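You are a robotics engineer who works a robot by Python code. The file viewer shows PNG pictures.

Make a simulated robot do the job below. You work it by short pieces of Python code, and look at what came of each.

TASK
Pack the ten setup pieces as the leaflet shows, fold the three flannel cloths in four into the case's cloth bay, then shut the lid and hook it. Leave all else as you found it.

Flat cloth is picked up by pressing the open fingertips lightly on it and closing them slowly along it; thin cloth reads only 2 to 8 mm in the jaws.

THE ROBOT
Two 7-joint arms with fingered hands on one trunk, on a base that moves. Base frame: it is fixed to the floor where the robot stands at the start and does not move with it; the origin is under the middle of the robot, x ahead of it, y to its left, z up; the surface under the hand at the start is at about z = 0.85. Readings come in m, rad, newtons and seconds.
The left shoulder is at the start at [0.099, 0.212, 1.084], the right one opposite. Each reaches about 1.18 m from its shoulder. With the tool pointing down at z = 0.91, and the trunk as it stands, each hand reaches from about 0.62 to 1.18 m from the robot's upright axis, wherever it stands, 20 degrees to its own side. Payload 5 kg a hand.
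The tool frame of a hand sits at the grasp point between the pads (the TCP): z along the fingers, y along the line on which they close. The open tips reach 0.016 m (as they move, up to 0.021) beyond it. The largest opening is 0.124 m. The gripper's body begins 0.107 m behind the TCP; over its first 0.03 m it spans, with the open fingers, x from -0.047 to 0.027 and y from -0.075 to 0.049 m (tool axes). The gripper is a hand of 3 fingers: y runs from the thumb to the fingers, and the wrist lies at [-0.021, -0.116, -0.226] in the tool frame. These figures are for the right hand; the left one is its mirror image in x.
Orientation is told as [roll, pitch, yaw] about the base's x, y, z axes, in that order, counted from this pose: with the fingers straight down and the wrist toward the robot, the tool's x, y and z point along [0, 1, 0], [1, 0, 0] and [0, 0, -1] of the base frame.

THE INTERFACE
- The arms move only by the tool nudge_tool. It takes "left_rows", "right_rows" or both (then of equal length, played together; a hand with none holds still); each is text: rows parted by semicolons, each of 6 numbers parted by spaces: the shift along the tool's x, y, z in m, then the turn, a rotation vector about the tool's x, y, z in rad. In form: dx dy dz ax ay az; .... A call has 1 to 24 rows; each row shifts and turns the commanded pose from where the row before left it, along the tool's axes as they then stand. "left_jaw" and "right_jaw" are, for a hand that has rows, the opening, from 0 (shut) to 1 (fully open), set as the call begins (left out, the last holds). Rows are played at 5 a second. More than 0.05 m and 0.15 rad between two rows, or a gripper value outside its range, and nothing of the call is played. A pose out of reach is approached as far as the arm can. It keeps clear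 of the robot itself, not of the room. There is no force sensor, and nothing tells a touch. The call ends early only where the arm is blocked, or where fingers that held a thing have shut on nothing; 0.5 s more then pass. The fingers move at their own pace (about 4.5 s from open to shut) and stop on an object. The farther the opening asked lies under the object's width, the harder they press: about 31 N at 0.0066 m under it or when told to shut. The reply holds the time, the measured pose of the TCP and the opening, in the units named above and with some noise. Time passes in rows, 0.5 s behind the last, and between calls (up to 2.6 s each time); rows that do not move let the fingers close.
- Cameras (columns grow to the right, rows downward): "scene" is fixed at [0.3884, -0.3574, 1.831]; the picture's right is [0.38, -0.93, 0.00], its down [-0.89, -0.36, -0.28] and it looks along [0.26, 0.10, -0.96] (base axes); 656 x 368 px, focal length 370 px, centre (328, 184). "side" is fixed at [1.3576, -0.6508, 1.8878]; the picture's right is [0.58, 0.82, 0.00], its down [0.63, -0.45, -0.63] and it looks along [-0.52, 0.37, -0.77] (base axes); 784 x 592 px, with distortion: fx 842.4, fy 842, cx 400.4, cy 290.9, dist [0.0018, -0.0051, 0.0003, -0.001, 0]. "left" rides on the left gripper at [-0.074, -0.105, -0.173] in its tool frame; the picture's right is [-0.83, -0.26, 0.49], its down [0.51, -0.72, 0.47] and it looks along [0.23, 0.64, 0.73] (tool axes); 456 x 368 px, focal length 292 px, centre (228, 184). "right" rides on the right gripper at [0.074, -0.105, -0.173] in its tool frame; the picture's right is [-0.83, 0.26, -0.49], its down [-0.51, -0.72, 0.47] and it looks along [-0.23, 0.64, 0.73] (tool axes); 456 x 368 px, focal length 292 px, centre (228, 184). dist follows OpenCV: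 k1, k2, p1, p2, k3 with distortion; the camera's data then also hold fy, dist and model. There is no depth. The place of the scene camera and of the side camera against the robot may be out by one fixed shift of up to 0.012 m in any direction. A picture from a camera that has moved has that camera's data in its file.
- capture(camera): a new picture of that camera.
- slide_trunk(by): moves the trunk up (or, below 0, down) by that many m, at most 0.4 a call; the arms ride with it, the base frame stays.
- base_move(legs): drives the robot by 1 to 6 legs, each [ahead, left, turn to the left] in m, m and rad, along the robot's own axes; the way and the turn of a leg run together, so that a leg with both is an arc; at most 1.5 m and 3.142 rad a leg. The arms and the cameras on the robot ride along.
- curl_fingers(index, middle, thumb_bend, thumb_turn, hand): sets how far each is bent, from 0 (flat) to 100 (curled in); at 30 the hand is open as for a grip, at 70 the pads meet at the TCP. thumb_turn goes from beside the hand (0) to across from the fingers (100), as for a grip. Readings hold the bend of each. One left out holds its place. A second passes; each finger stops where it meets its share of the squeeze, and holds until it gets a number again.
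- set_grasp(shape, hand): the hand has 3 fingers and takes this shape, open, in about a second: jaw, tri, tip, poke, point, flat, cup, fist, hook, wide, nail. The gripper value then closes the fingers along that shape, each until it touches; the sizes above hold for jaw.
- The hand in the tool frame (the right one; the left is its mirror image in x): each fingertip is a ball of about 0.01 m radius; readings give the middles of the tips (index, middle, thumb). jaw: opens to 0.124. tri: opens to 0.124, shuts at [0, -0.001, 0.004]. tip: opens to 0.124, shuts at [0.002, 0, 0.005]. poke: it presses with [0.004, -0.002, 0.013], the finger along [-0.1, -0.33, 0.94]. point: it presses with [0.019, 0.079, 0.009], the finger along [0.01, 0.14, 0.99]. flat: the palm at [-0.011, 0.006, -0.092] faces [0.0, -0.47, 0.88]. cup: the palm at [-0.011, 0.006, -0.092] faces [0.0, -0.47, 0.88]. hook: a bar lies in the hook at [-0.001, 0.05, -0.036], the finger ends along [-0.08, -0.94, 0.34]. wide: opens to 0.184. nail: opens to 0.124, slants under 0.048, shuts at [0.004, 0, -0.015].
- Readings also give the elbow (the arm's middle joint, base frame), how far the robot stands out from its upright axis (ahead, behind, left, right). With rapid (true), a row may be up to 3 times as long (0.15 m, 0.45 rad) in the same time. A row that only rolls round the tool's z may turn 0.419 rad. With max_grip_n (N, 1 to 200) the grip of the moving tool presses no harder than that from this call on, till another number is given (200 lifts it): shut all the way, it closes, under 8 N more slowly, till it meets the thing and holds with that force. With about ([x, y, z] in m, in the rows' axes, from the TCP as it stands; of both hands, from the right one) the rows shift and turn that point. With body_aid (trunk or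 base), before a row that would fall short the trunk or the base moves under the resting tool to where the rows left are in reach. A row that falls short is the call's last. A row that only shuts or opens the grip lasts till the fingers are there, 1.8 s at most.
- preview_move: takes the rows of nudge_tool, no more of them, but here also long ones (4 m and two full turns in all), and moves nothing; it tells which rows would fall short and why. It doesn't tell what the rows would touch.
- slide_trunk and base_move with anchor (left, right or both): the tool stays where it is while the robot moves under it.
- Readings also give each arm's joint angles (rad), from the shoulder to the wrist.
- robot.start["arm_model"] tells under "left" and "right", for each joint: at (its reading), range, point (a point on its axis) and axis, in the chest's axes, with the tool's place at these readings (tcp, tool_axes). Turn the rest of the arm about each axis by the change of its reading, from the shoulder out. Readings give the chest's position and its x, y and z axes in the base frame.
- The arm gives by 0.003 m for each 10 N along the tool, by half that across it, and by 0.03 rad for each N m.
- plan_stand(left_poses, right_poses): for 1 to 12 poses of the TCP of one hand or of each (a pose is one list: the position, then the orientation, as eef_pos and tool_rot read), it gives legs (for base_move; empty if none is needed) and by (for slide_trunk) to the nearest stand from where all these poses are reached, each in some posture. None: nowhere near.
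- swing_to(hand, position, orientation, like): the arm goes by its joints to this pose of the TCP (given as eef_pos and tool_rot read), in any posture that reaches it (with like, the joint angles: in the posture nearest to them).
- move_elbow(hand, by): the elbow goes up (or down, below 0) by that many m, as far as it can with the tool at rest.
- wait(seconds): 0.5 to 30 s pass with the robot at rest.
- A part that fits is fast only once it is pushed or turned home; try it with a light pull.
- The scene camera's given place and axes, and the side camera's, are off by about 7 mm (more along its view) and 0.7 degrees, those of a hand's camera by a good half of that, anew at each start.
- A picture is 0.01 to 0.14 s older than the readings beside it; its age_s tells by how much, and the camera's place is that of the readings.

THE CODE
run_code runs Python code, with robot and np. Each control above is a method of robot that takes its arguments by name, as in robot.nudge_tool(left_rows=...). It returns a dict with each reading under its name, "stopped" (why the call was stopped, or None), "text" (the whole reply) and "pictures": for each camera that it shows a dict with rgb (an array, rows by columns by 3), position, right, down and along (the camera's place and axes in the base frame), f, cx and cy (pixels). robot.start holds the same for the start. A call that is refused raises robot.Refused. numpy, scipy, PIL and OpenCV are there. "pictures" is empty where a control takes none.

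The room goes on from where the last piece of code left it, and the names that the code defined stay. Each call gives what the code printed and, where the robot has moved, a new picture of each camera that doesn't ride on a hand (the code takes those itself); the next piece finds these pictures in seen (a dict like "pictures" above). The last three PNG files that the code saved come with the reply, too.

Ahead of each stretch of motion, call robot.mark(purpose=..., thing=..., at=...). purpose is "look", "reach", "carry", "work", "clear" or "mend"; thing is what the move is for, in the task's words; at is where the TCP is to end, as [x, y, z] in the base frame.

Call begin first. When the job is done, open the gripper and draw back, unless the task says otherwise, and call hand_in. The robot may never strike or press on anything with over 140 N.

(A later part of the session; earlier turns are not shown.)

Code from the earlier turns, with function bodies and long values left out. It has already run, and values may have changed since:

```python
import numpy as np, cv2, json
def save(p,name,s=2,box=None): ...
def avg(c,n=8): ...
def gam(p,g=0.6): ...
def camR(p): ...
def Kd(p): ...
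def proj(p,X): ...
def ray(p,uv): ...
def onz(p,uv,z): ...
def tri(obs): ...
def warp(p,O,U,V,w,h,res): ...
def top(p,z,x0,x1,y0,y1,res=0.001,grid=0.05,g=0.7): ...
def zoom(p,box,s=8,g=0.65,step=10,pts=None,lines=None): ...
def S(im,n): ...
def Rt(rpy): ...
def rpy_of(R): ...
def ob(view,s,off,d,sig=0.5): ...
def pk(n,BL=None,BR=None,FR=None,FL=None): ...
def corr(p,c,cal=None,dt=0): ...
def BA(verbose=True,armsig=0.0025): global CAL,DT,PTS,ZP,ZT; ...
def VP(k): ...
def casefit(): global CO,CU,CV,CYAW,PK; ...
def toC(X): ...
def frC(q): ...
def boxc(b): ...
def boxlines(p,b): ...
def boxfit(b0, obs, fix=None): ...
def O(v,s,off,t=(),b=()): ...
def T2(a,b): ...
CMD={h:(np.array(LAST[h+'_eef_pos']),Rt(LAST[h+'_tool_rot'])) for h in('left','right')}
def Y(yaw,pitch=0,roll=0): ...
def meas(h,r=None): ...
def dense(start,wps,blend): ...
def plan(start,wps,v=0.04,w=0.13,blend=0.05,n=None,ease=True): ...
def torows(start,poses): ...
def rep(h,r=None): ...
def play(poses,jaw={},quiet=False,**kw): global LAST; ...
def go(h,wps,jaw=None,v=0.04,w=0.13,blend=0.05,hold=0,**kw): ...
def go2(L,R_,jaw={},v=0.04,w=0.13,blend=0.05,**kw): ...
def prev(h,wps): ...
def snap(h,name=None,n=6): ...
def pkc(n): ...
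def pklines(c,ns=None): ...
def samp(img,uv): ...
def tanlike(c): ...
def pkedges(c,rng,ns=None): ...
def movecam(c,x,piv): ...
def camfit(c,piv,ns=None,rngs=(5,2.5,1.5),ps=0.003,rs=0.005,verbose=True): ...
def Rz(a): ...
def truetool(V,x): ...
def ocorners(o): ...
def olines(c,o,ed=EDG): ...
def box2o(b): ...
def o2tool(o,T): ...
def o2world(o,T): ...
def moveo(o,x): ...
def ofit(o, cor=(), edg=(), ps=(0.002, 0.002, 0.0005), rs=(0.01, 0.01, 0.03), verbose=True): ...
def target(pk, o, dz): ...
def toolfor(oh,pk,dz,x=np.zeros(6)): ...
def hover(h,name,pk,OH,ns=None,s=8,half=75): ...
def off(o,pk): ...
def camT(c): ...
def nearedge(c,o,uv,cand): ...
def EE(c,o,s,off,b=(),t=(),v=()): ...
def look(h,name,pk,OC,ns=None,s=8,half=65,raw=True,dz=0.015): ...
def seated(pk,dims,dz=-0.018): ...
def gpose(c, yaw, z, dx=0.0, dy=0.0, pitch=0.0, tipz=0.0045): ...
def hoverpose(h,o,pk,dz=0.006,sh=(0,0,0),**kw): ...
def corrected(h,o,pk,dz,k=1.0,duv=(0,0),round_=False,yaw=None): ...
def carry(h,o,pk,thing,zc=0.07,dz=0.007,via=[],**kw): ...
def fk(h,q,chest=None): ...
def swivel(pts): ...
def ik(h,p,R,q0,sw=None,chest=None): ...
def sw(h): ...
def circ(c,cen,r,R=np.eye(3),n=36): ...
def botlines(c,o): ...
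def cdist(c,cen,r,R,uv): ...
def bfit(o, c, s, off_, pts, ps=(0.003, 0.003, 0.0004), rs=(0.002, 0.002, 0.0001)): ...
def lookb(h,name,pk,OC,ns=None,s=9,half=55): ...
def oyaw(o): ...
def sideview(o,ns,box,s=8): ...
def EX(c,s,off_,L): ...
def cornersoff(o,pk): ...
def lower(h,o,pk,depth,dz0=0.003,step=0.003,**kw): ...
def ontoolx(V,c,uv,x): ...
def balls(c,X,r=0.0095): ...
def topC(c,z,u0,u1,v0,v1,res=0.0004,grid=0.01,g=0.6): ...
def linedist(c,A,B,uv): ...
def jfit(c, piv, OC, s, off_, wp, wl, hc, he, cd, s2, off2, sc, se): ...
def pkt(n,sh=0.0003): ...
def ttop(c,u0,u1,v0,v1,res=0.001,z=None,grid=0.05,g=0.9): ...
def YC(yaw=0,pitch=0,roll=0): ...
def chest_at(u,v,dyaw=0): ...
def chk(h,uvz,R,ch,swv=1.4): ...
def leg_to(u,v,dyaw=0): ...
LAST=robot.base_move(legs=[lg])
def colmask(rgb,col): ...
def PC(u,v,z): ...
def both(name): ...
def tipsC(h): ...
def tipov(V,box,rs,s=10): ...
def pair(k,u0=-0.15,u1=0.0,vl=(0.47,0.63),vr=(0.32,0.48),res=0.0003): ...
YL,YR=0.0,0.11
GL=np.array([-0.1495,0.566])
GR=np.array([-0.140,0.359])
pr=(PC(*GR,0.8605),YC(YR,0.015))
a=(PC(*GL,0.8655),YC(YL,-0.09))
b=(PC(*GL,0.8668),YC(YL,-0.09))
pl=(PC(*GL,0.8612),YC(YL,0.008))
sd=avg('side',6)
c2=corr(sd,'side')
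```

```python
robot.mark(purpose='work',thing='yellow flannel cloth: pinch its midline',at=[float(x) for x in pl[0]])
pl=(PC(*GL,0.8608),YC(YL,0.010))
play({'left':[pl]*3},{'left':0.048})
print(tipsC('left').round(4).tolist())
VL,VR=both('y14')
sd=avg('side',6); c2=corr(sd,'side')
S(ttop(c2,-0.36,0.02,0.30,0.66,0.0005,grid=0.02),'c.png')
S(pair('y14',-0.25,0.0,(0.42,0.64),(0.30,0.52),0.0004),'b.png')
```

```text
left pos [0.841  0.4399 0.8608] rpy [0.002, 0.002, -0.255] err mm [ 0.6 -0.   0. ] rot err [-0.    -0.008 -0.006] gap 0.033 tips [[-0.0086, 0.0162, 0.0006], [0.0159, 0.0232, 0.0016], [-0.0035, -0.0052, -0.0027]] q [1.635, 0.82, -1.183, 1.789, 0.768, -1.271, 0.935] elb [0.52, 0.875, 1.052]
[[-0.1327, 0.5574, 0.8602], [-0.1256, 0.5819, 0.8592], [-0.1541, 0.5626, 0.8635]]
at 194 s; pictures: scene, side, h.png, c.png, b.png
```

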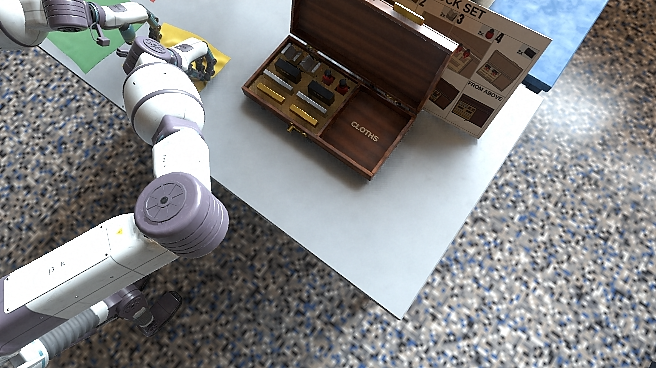

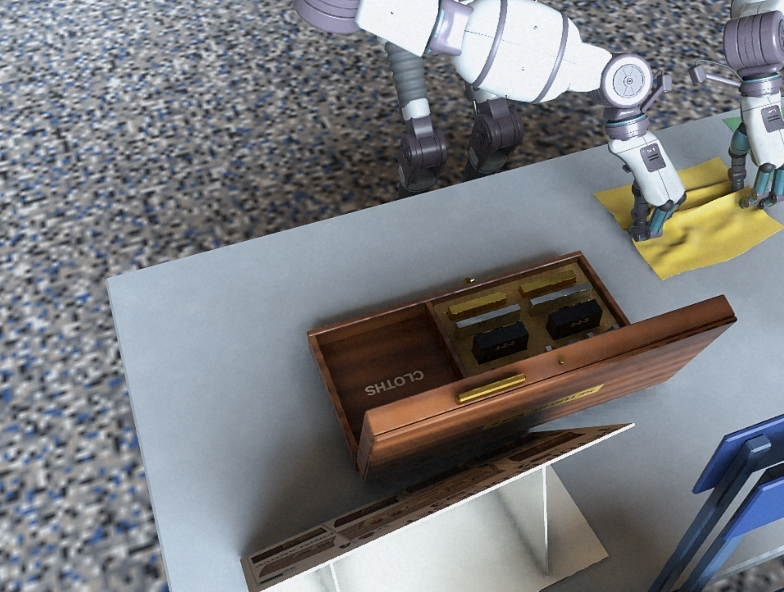

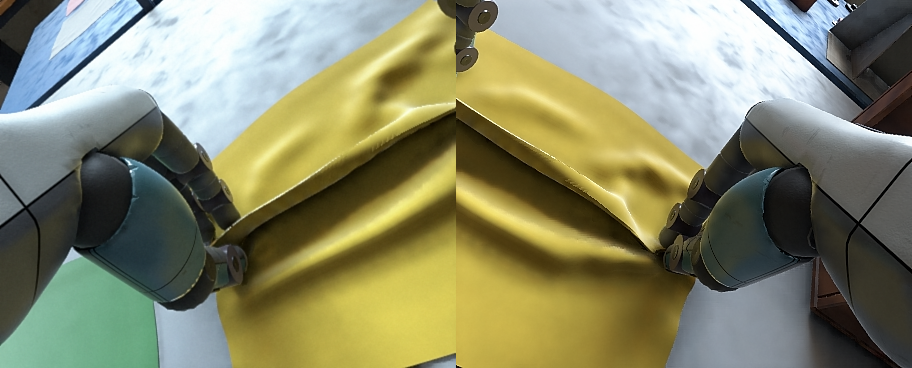

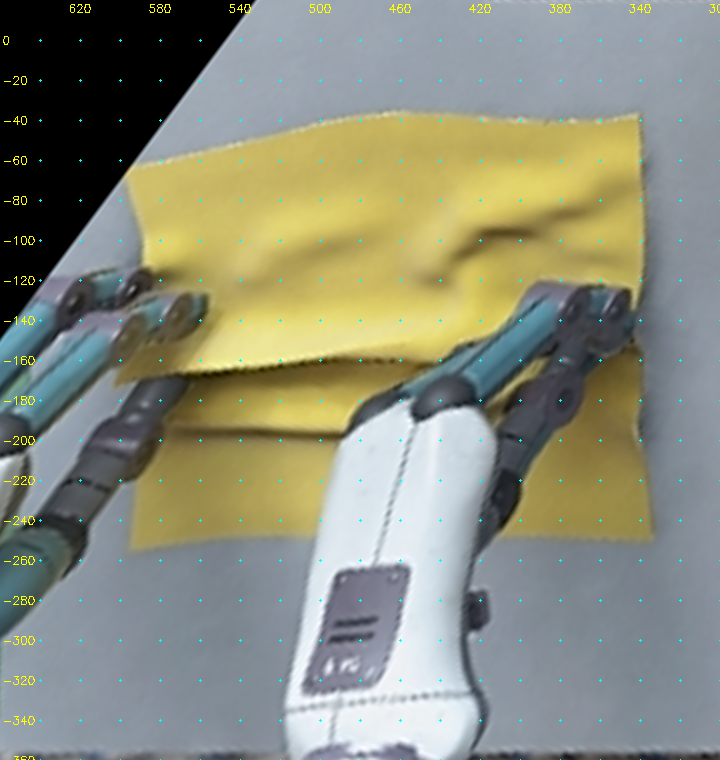

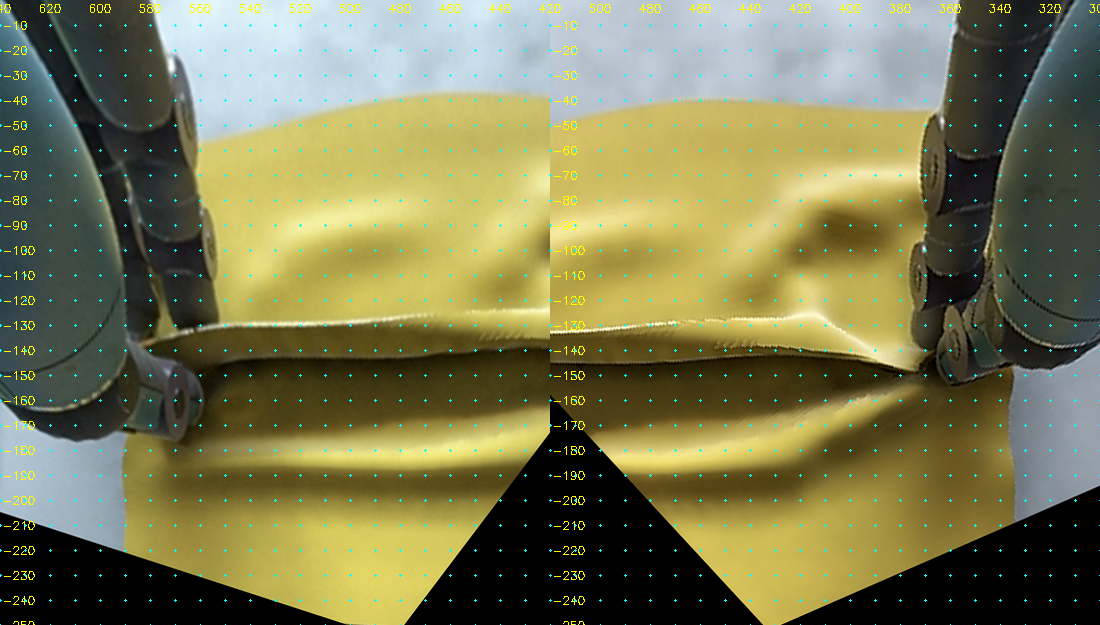

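```python
GL=GL+[0.004,0]
pl=(PC(*GL,0.8665),YC(YL,0.010))
play({'left':[pl]*4},{'left':0})
print(tipsC('left').round(4).tolist())
robot.mark(purpose='work',thing='yellow flannel cloth: first fold',at=[float(x) for x in PC(-0.14,0.359,1.0)])
go2([(PC(-0.144,0.568,0.915),YC(YL,0.0))],[(PC(-0.141,0.358,0.912),YC(YR,0.0))],v=0.012)
VL,VR=both('y15')
```

```text
left pos [0.8446 0.4393 0.8662] rpy [0.002, 0.003, -0.255] err mm [ 0.3  0.3 -0.3] rot err [ 0.    -0.007 -0.006] gap 0.006 tips [[-0.0085, 0.0108, 0.004], [0.0148, 0.0065, 0.0005], [-0.0006, -0.0082, 0.0005]] q [1.642, 0.815, -1.178, 1.78, 0.777, -1.274, 0.927] elb [0.522, 0.872, 1.0542]
[[-0.1345, 0.5579, 0.8622], [-0.1387, 0.5812, 0.8657], [-0.1535, 0.5659, 0.8657]]
left pos [0.8473 0.4408 0.9139] rpy [0.002, 0.005, -0.255] err mm [ 1.1  0.3 -1.1] rot err [ 0.003  0.004 -0.006] gap 0.0 tips [[-0.0167, 0.0022, 0.003], [0.0156, 0.0079, 0.0032], [0.0006, -0.0047, 0.0009]] q [1.7, 0.82, -1.157, 1.792, 0.833, -1.33, 0.906] elb [0.5278, 0.8731, 1.0751]
right pos [0.7979 0.236  0.9111] rpy [-0.002, 0.004, -0.141] err mm [ 0.6 -0.3 -0.9] rot err [-0.001  0.004 -0.002] gap 0.0 tips [[0.0093, 0.0044, 0.0049], [-0.0166, -0.0018, 0.0019], [-0.0019, -0.0036, 0.003]] q [2.239, 0.527, -1.887, 1.714, 1.019, -1.059, 1.302] elb [0.3911, -0.0852, 1.2469]
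at 199 s; pictures: scene, side, h.png
```

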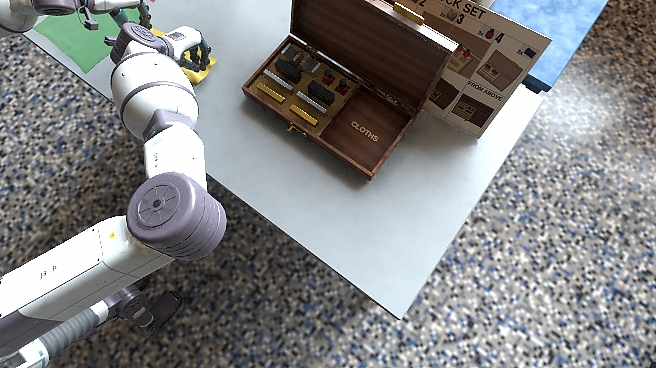

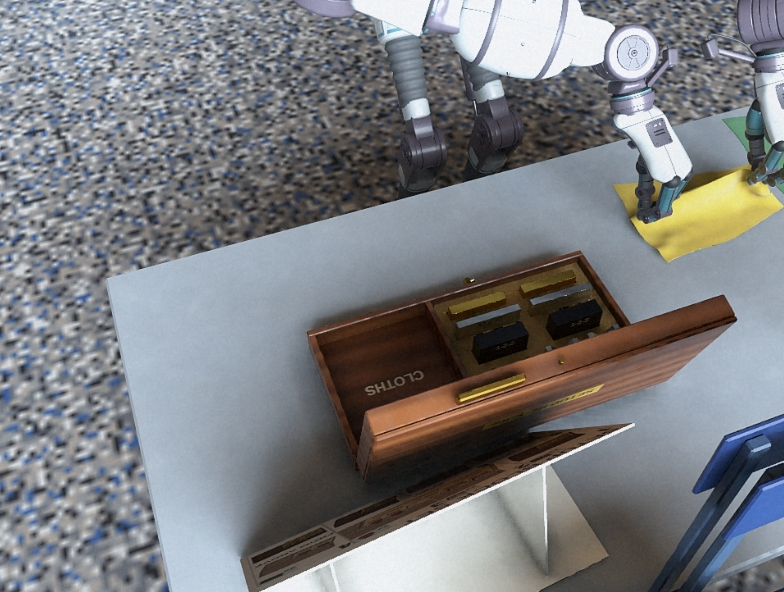

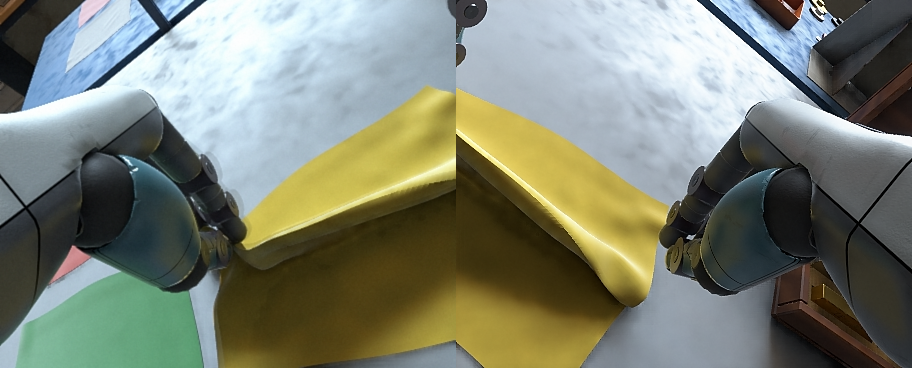

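```python
sd=avg('side',8); sc=avg('scene',6)
S(zoom(sd,(600,130,784,290),s=6,step=50,g=0.8),'a.png')
VL,VR=both('y16')
S(np.hstack([np.array(zoom(VL['p'],(160,170,330,330),s=4,step=50)),np.array(zoom(VR['p'],(100,170,270,330),s=4,step=50))]),'z.png')
```

```text
at 199 s; pictures: a.png, h.png, z.png
```

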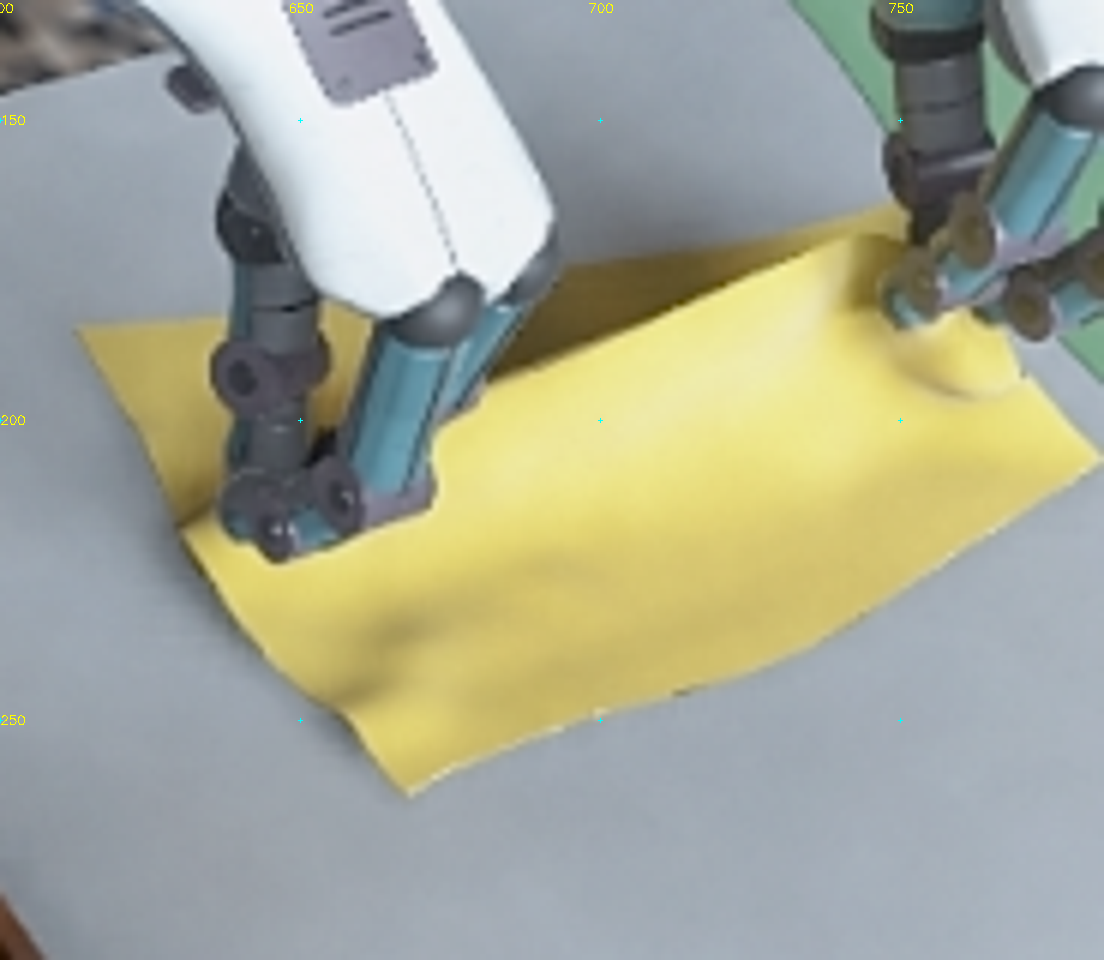

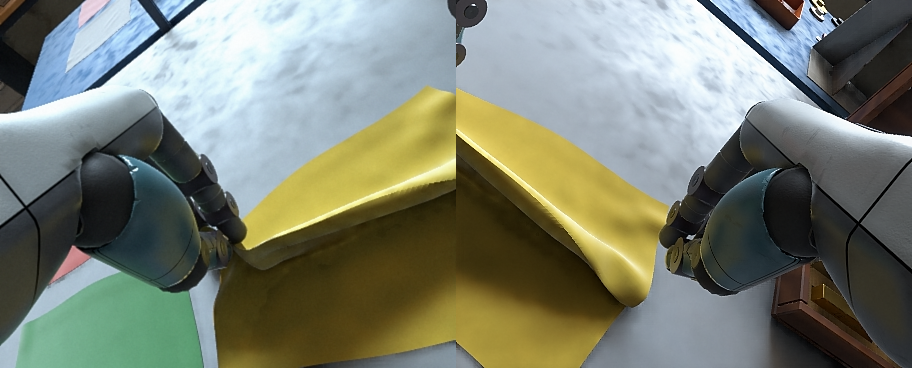

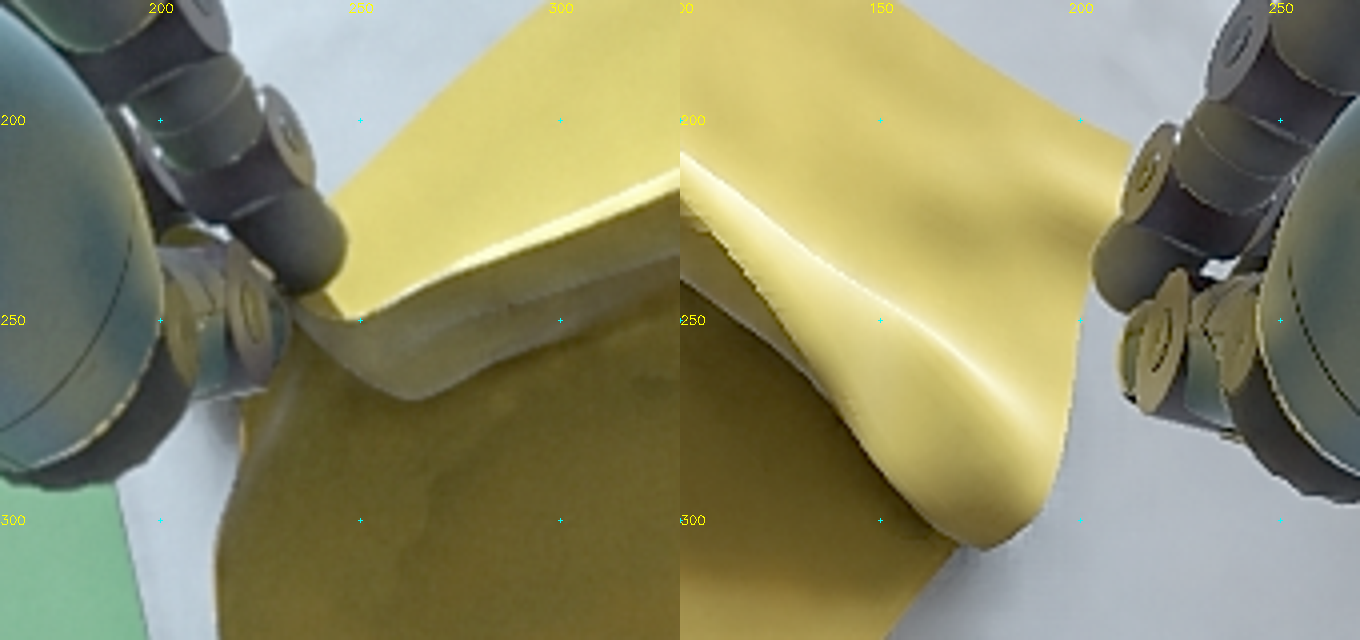

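```python
c2=corr(sd,'side'); cR=corr(VR['p'],'right'); cL=corr(VL['p'],'left'); c1=corr(sc,'scene')
S(ttop(c2,-0.30,0.0,0.28,0.66,0.0005,grid=0.02),'c.png')
S(pair('y16',-0.30,0.0,(0.36,0.62),(0.28,0.54),0.0005),'b.png')
print('BR',toC(tri([(c2,(668,262)),(cL,(429,86))])[0] if isinstance(tri([(c2,(668,262)),(cL,(429,86))]),tuple) else tri([(c2,(668,262)),(cL,(429,86))])))
print(tri([(c2,(630.5,219)),(cR,(176,307))]))
S(zoom(sc,(110,0,240,130),s=7,step=50,g=0.9),'a.png')
```

```text
BR [-0.06846297  0.36952907  0.84921487]
(array([0.76646501, 0.24568484, 0.85229329]), [array([-1.6, -0.4]), array([-1. , -3.3])])
at 199 s; pictures: c.png, b.png, a.png
```

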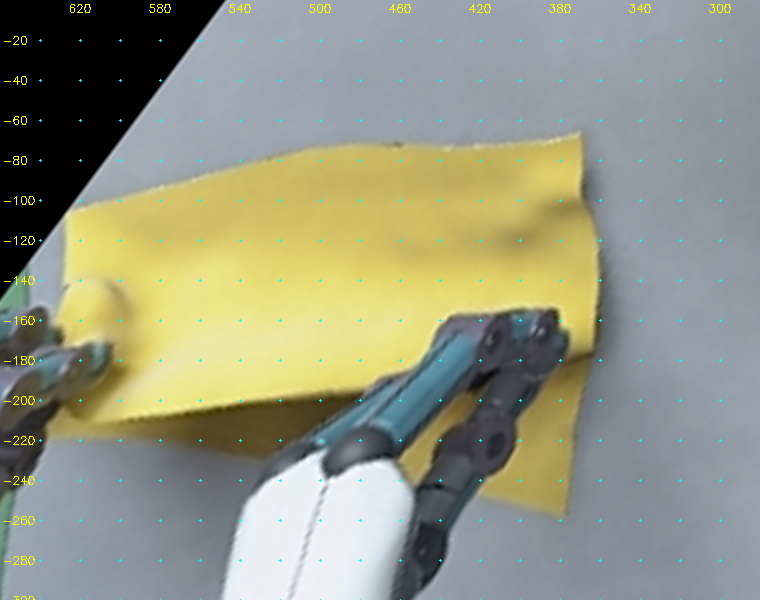

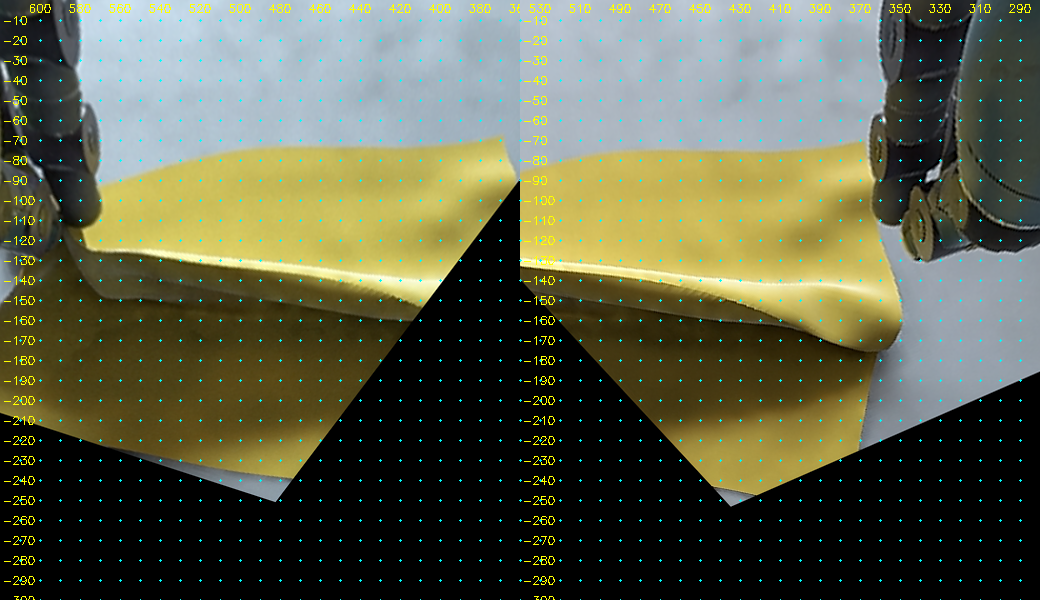

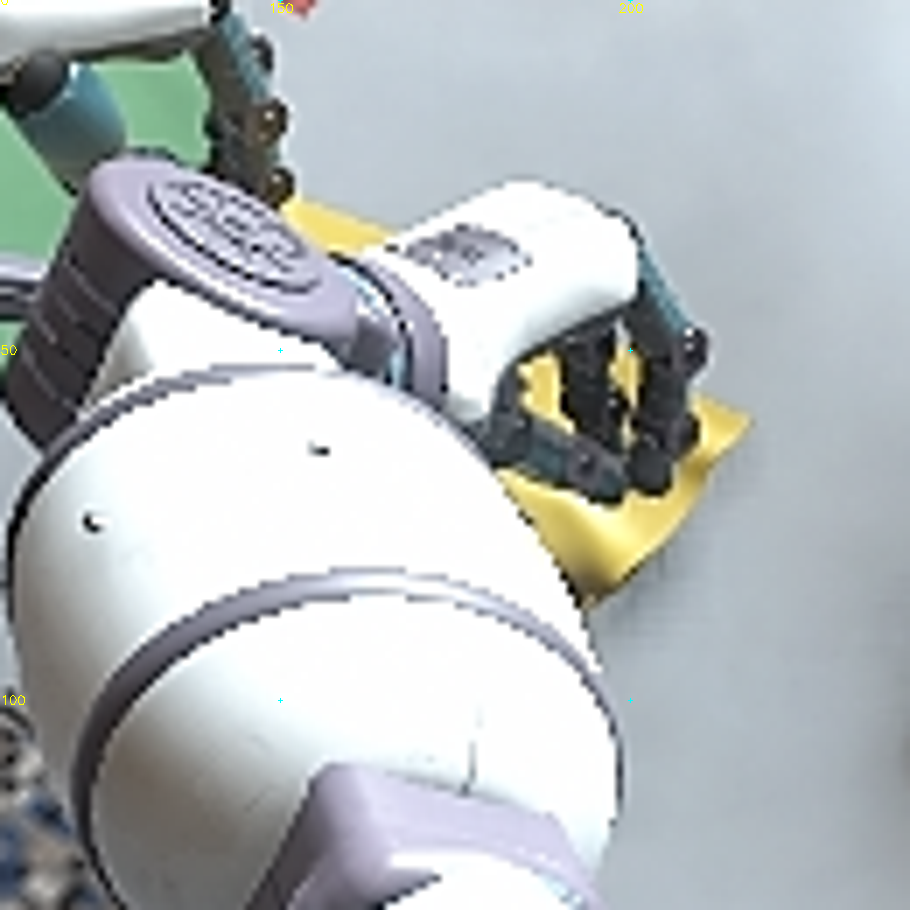

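```python
GR=np.array([-0.163,0.386]); YR=0.12; YL=-0.12
robot.mark(purpose='mend',thing='yellow flannel cloth: right pinch anew',at=[float(x) for x in PC(*GR,0.861)])
n=7
play({'left':plan(CMD['left'],[(PC(-0.144,0.568,0.915),YC(YL,0.0))],n=n),'right':plan(CMD['right'],[(PC(GR[0],GR[1]-0.004,0.905),YC(YR,0.006)),(PC(*GR,0.888),YC(YR,0.006))],n=n)},{'right':0.048})
VL,VR=both('y17')
for h in('left','right'): print(h,tipsC(h).round(4).tolist())
sd=avg('side',6); c2=corr(sd,'side')
S(ttop(c2,-0.30,0.0,0.28,0.66,0.0005,grid=0.02),'c.png')
S(pair('y17',-0.30,0.0,(0.36,0.62),(0.28,0.54),0.0005),'b.png')
```

```text
left pos [0.8466 0.4408 0.9146] rpy [0.0, 0.0, -0.37] err mm [ 0.4  0.3 -0.4] rot err [ 0.     0.    -0.001] gap 0.0 tips [[-0.0092, 0.0064, 0.0042], [0.0169, 0.0127, 0.0053], [0.0056, -0.0028, -0.0005]] q [1.693, 0.838, -1.15, 1.785, 0.888, -1.258, 0.782] elb [0.5242, 0.8802, 1.077]
right pos [0.7838 0.2686 0.8874] rpy [-0.002, 0.003, -0.133] err mm [ 0.9 -0.2 -0.6] rot err [-0.002 -0.003 -0.004] gap 0.0474 tips [[0.0078, 0.0326, 0.005], [-0.0157, 0.0344, 0.0037], [0.0, -0.0348, 0.003]] q [2.208, 0.49, -1.897, 1.745, 0.963, -1.075, 1.379] elb [0.4029, -0.071, 1.236]
left [[-0.1384, 0.5585, 0.9104], [-0.129, 0.5836, 0.9093], [-0.1458, 0.5743, 0.9151]]
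right [[-0.1306, 0.3975, 0.8823], [-0.1261, 0.3744, 0.8836], [-0.1966, 0.3819, 0.8845]]
at 201 s; pictures: scene, side, h.png, c.png, b.png
```

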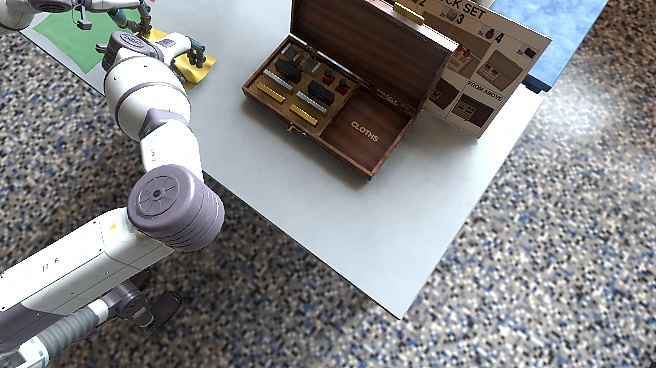

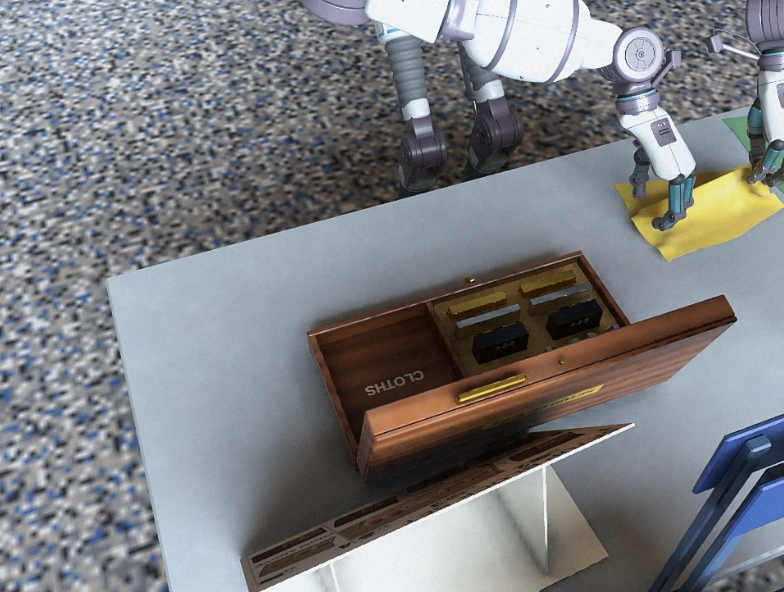

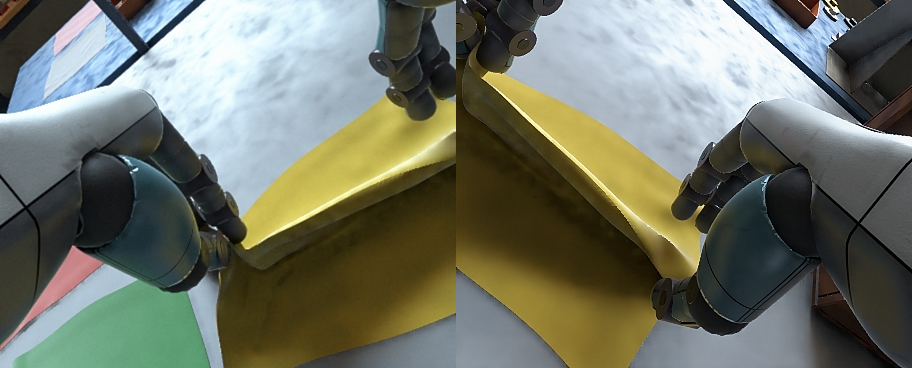

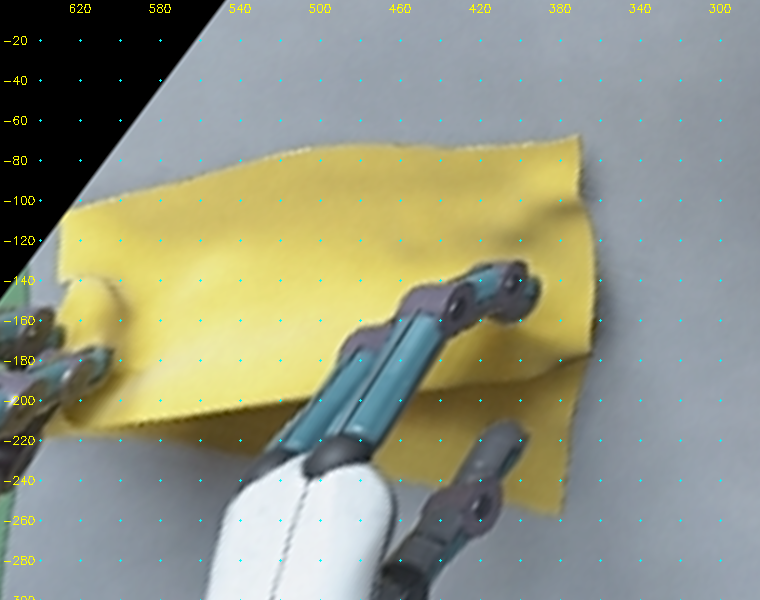

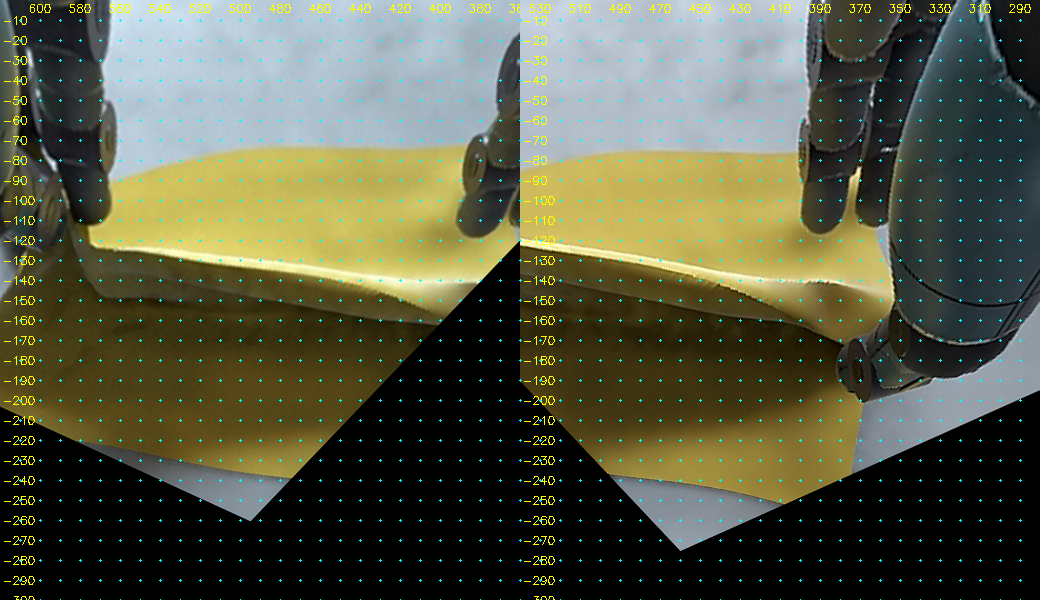

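```python
GR=np.array([-0.164,0.390])
pr=(PC(*GR,0.8618),YC(YR,0.006))
go('right',[pr],v=0.011)
print(tipsC('right').round(4).tolist())
pr2=(PC(*GR,0.866),YC(YR,0.006))
play({'right':[pr]*7+[pr2]*3},{'right':0},max_grip_n=14)
def tipd(h):
    t=np.array(LAST[h+'_fingertips']); return np.linalg.norm(t[:2]-t[2],axis=1).round(4)
print(tipd('left'),tipd('right'))
VL,VR=both('y18')
sd=avg('side',6); c2=corr(sd,'side')
S(ttop(c2,-0.30,0.0,0.28,0.66,0.0005,grid=0.02),'c.png')
S(np.hstack([np.array(zoom(VL['p'],(330,40,456,190),s=4,step=50)),np.array(zoom(VR['p'],(120,160,270,310),s=4,step=50))]),'z.png')
```

```text
right pos [0.784  0.2718 0.8633] rpy [-0.002, 0.0, -0.133] err mm [ 1.1 -1.2  1.5] rot err [-0.003 -0.006 -0.004] gap 0.0477 tips [[0.0078, 0.0326, 0.005], [-0.0157, 0.0344, 0.0037], [0.0, -0.0348, 0.003]] q [2.169, 0.482, -1.901, 1.733, 0.92, -1.066, 1.4] elb [0.4072, -0.068, 1.2189]
[[-0.1312, 0.4007, 0.8583], [-0.1267, 0.3775, 0.8596], [-0.1972, 0.3851, 0.8603]]
right pos [0.7834 0.2721 0.8658] rpy [-0.002, 0.004, -0.133] err mm [ 0.5 -0.9 -0.2] rot err [-0.002 -0.002 -0.004] gap 0.0 tips [[0.0084, 0.0039, 0.0045], [-0.0156, 0.003, 0.0056], [-0.0003, -0.0141, 0.0055]] q [2.173, 0.482, -1.897, 1.735, 0.927, -1.072, 1.395] elb [0.407, -0.0679, 1.2198]
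[0.018 0.02 ] [0.02   0.0229]
at 207 s; pictures: scene, side, h.png, c.png, z.png
```

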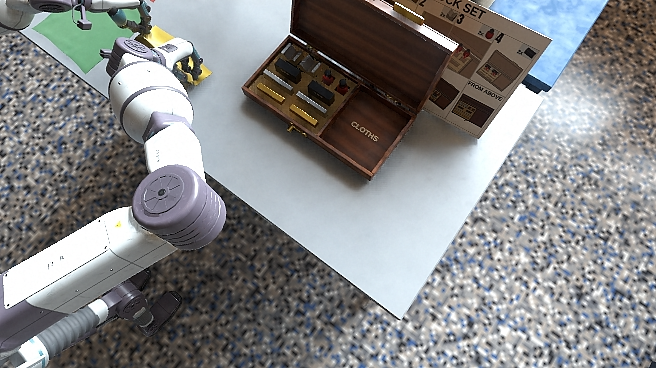

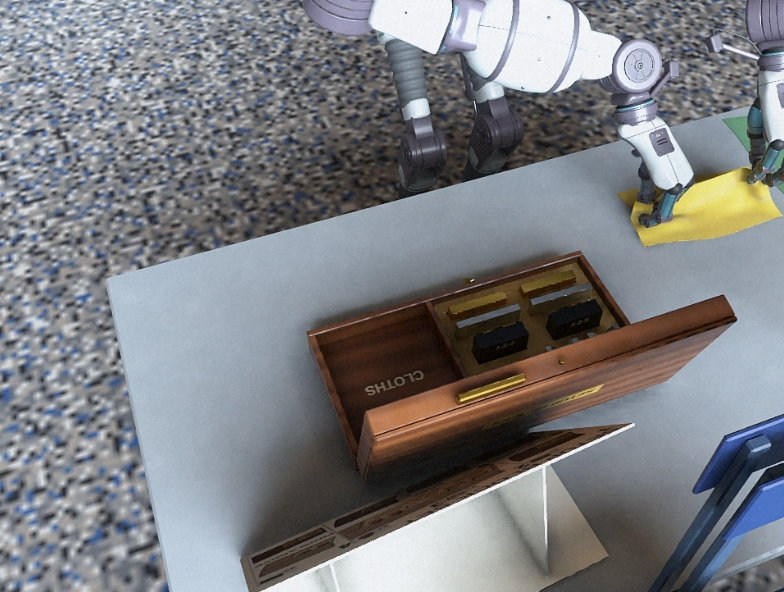

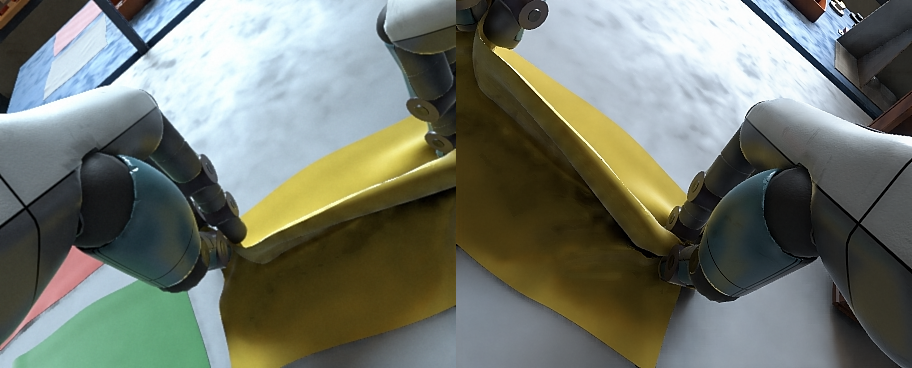

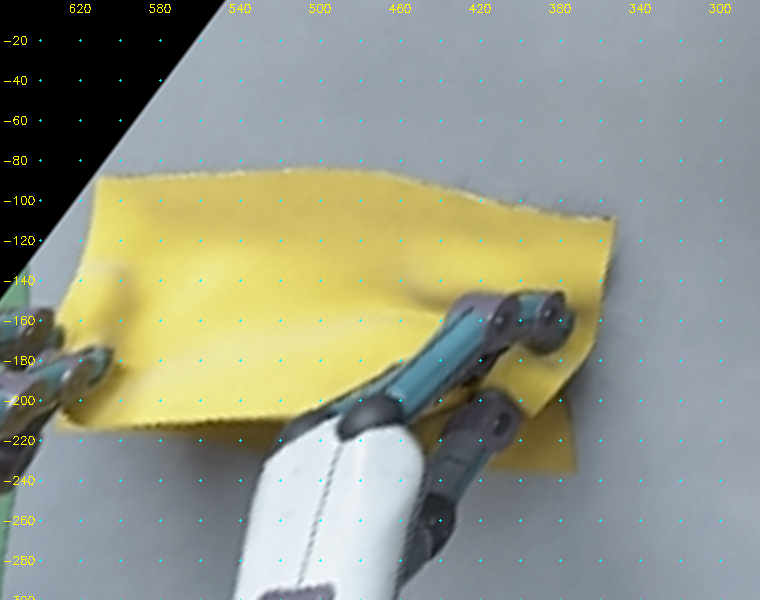

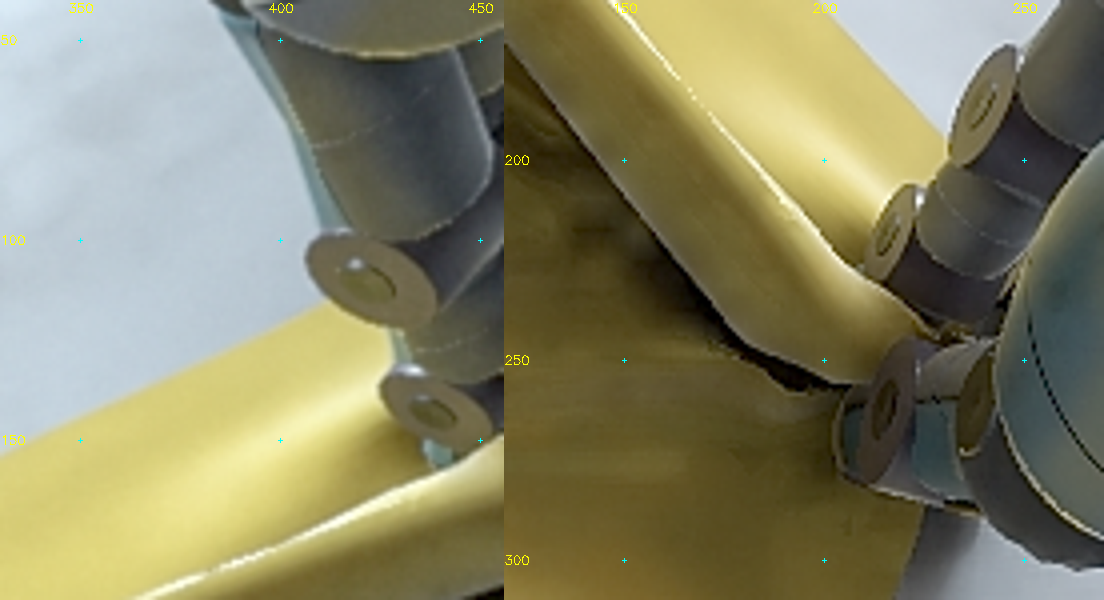

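```python
robot.mark(purpose='work',thing='yellow flannel cloth: first fold',at=[float(x) for x in PC(-0.192,0.38,0.882)])
L=[(PC(-0.135,0.568,0.965),YC(-0.1,0.0)),(PC(-0.09,0.568,0.980),YC(-0.08,0.0))]
R_=[(PC(-0.145,0.384,0.930),YC(0.1,0.0)),(PC(-0.09,0.380,0.953),YC(0.08,0.0))]
go2(L,R_,v=0.018)
print(tipd('left'),tipd('right'))
VL,VR=both('y19')
sd=avg('side',6); S(zoom(sd,(620,130,784,290),s=6,step=50,g=0.8),'a.png')
```

```text
left pos [0.8996 0.4273 0.9798] rpy [0.004, 0.0, -0.33] err mm [ 1.1  0.1 -0.2] rot err [ 0.004 -0.001 -0.001] gap 0.0 tips [[-0.0092, 0.0064, 0.0042], [0.0169, 0.0127, 0.0053], [0.0056, -0.0028, -0.0005]] q [1.806, 0.749, -1.127, 1.63, 0.941, -1.328, 0.721] elb [0.553, 0.8399, 1.1041]
right pos [0.8532 0.2441 0.9533] rpy [-0.002, 0.0, -0.169] err mm [ 1.1 -0.9  0.3] rot err [-0.002  0.     0.   ] gap 0.0 tips [[0.0084, 0.0039, 0.0045], [-0.0165, 0.0024, 0.0046], [-0.0003, -0.0141, 0.0055]] q [2.269, 0.44, -1.854, 1.546, 1.119, -1.066, 1.211] elb [0.4152, -0.051, 1.2621]
[0.018 0.02 ] [0.02   0.0231]
at 210 s; pictures: scene, side, h.png, a.png
```

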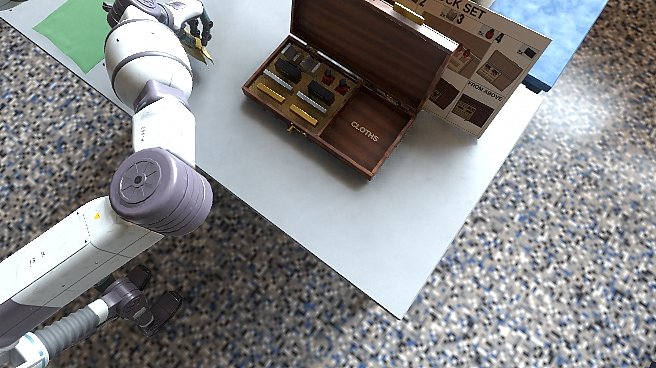

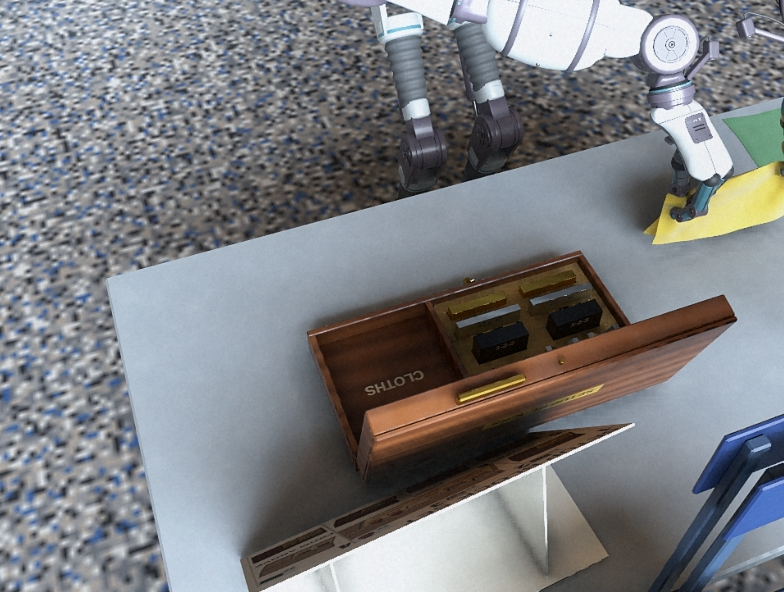

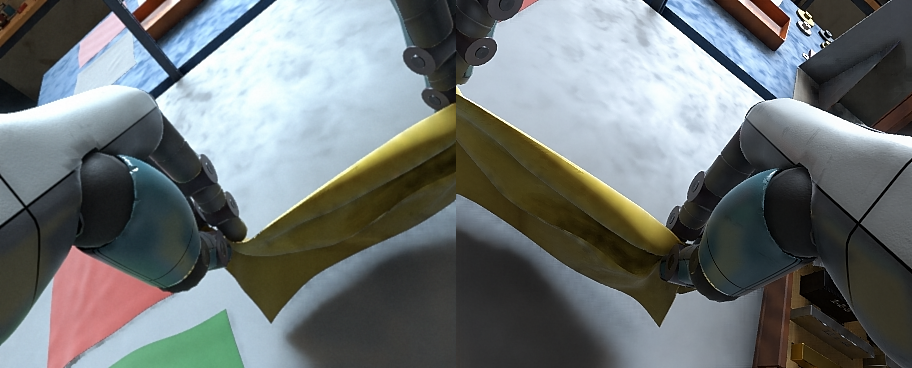

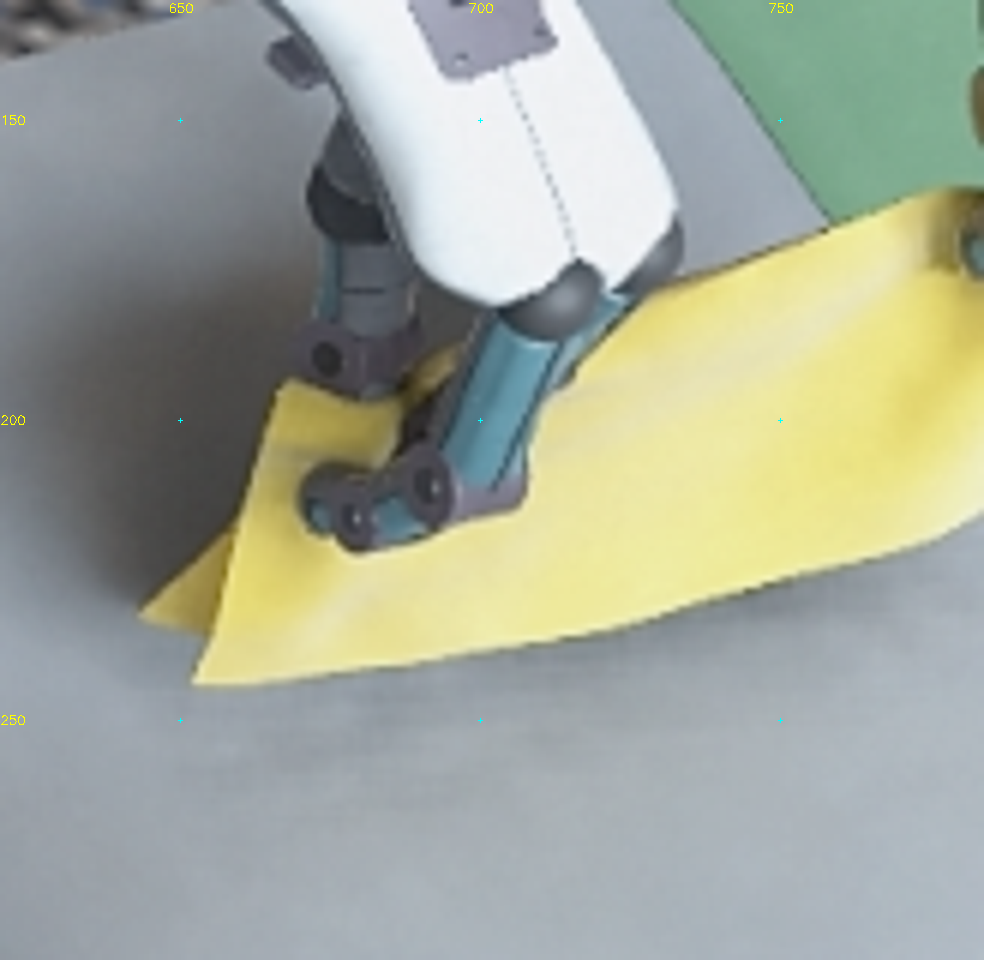

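```python
c2=corr(sd,'side'); cR=corr(VR['p'],'right'); cL=corr(VL['p'],'left')
X,r=tri([(c2,(643,232.5)),(cR,(203.5,327))]); print(toC(X),r)
for z in(0.86,0.87,0.88,0.89,0.90): print(z,'NL',toC(onz(cL,(271.5,324),z)).round(3),'FR',toC(onz(c2,(652,244),z)).round(3))
S(np.hstack([np.array(zoom(VL['p'],(180,80,456,340),s=2,step=50,g=0.5)),np.array(zoom(VR['p'],(0,80,276,340),s=2,step=50,g=0.5))]),'z.png')
sc=avg('scene',6); S(zoom(sc,(140,0,240,90),s=8,step=50,g=0.9),'a.png')
```

```text
[-0.11976468  0.34666147  0.8769532 ] [array([-0.9, -0.3]), array([-0.5, -1.6])]
0.86 NL [-0.119  0.599  0.86 ] FR [-0.104  0.36   0.86 ]
0.87 NL [-0.122  0.595  0.87 ] FR [-0.096  0.353  0.87 ]
0.88 NL [-0.125  0.592  0.88 ] FR [-0.089  0.346  0.88 ]
0.89 NL [-0.128  0.589  0.89 ] FR [-0.082  0.339  0.89 ]
0.9 NL [-0.13   0.585  0.9  ] FR [-0.075  0.332  0.9  ]
at 210 s; pictures: z.png, a.png
```

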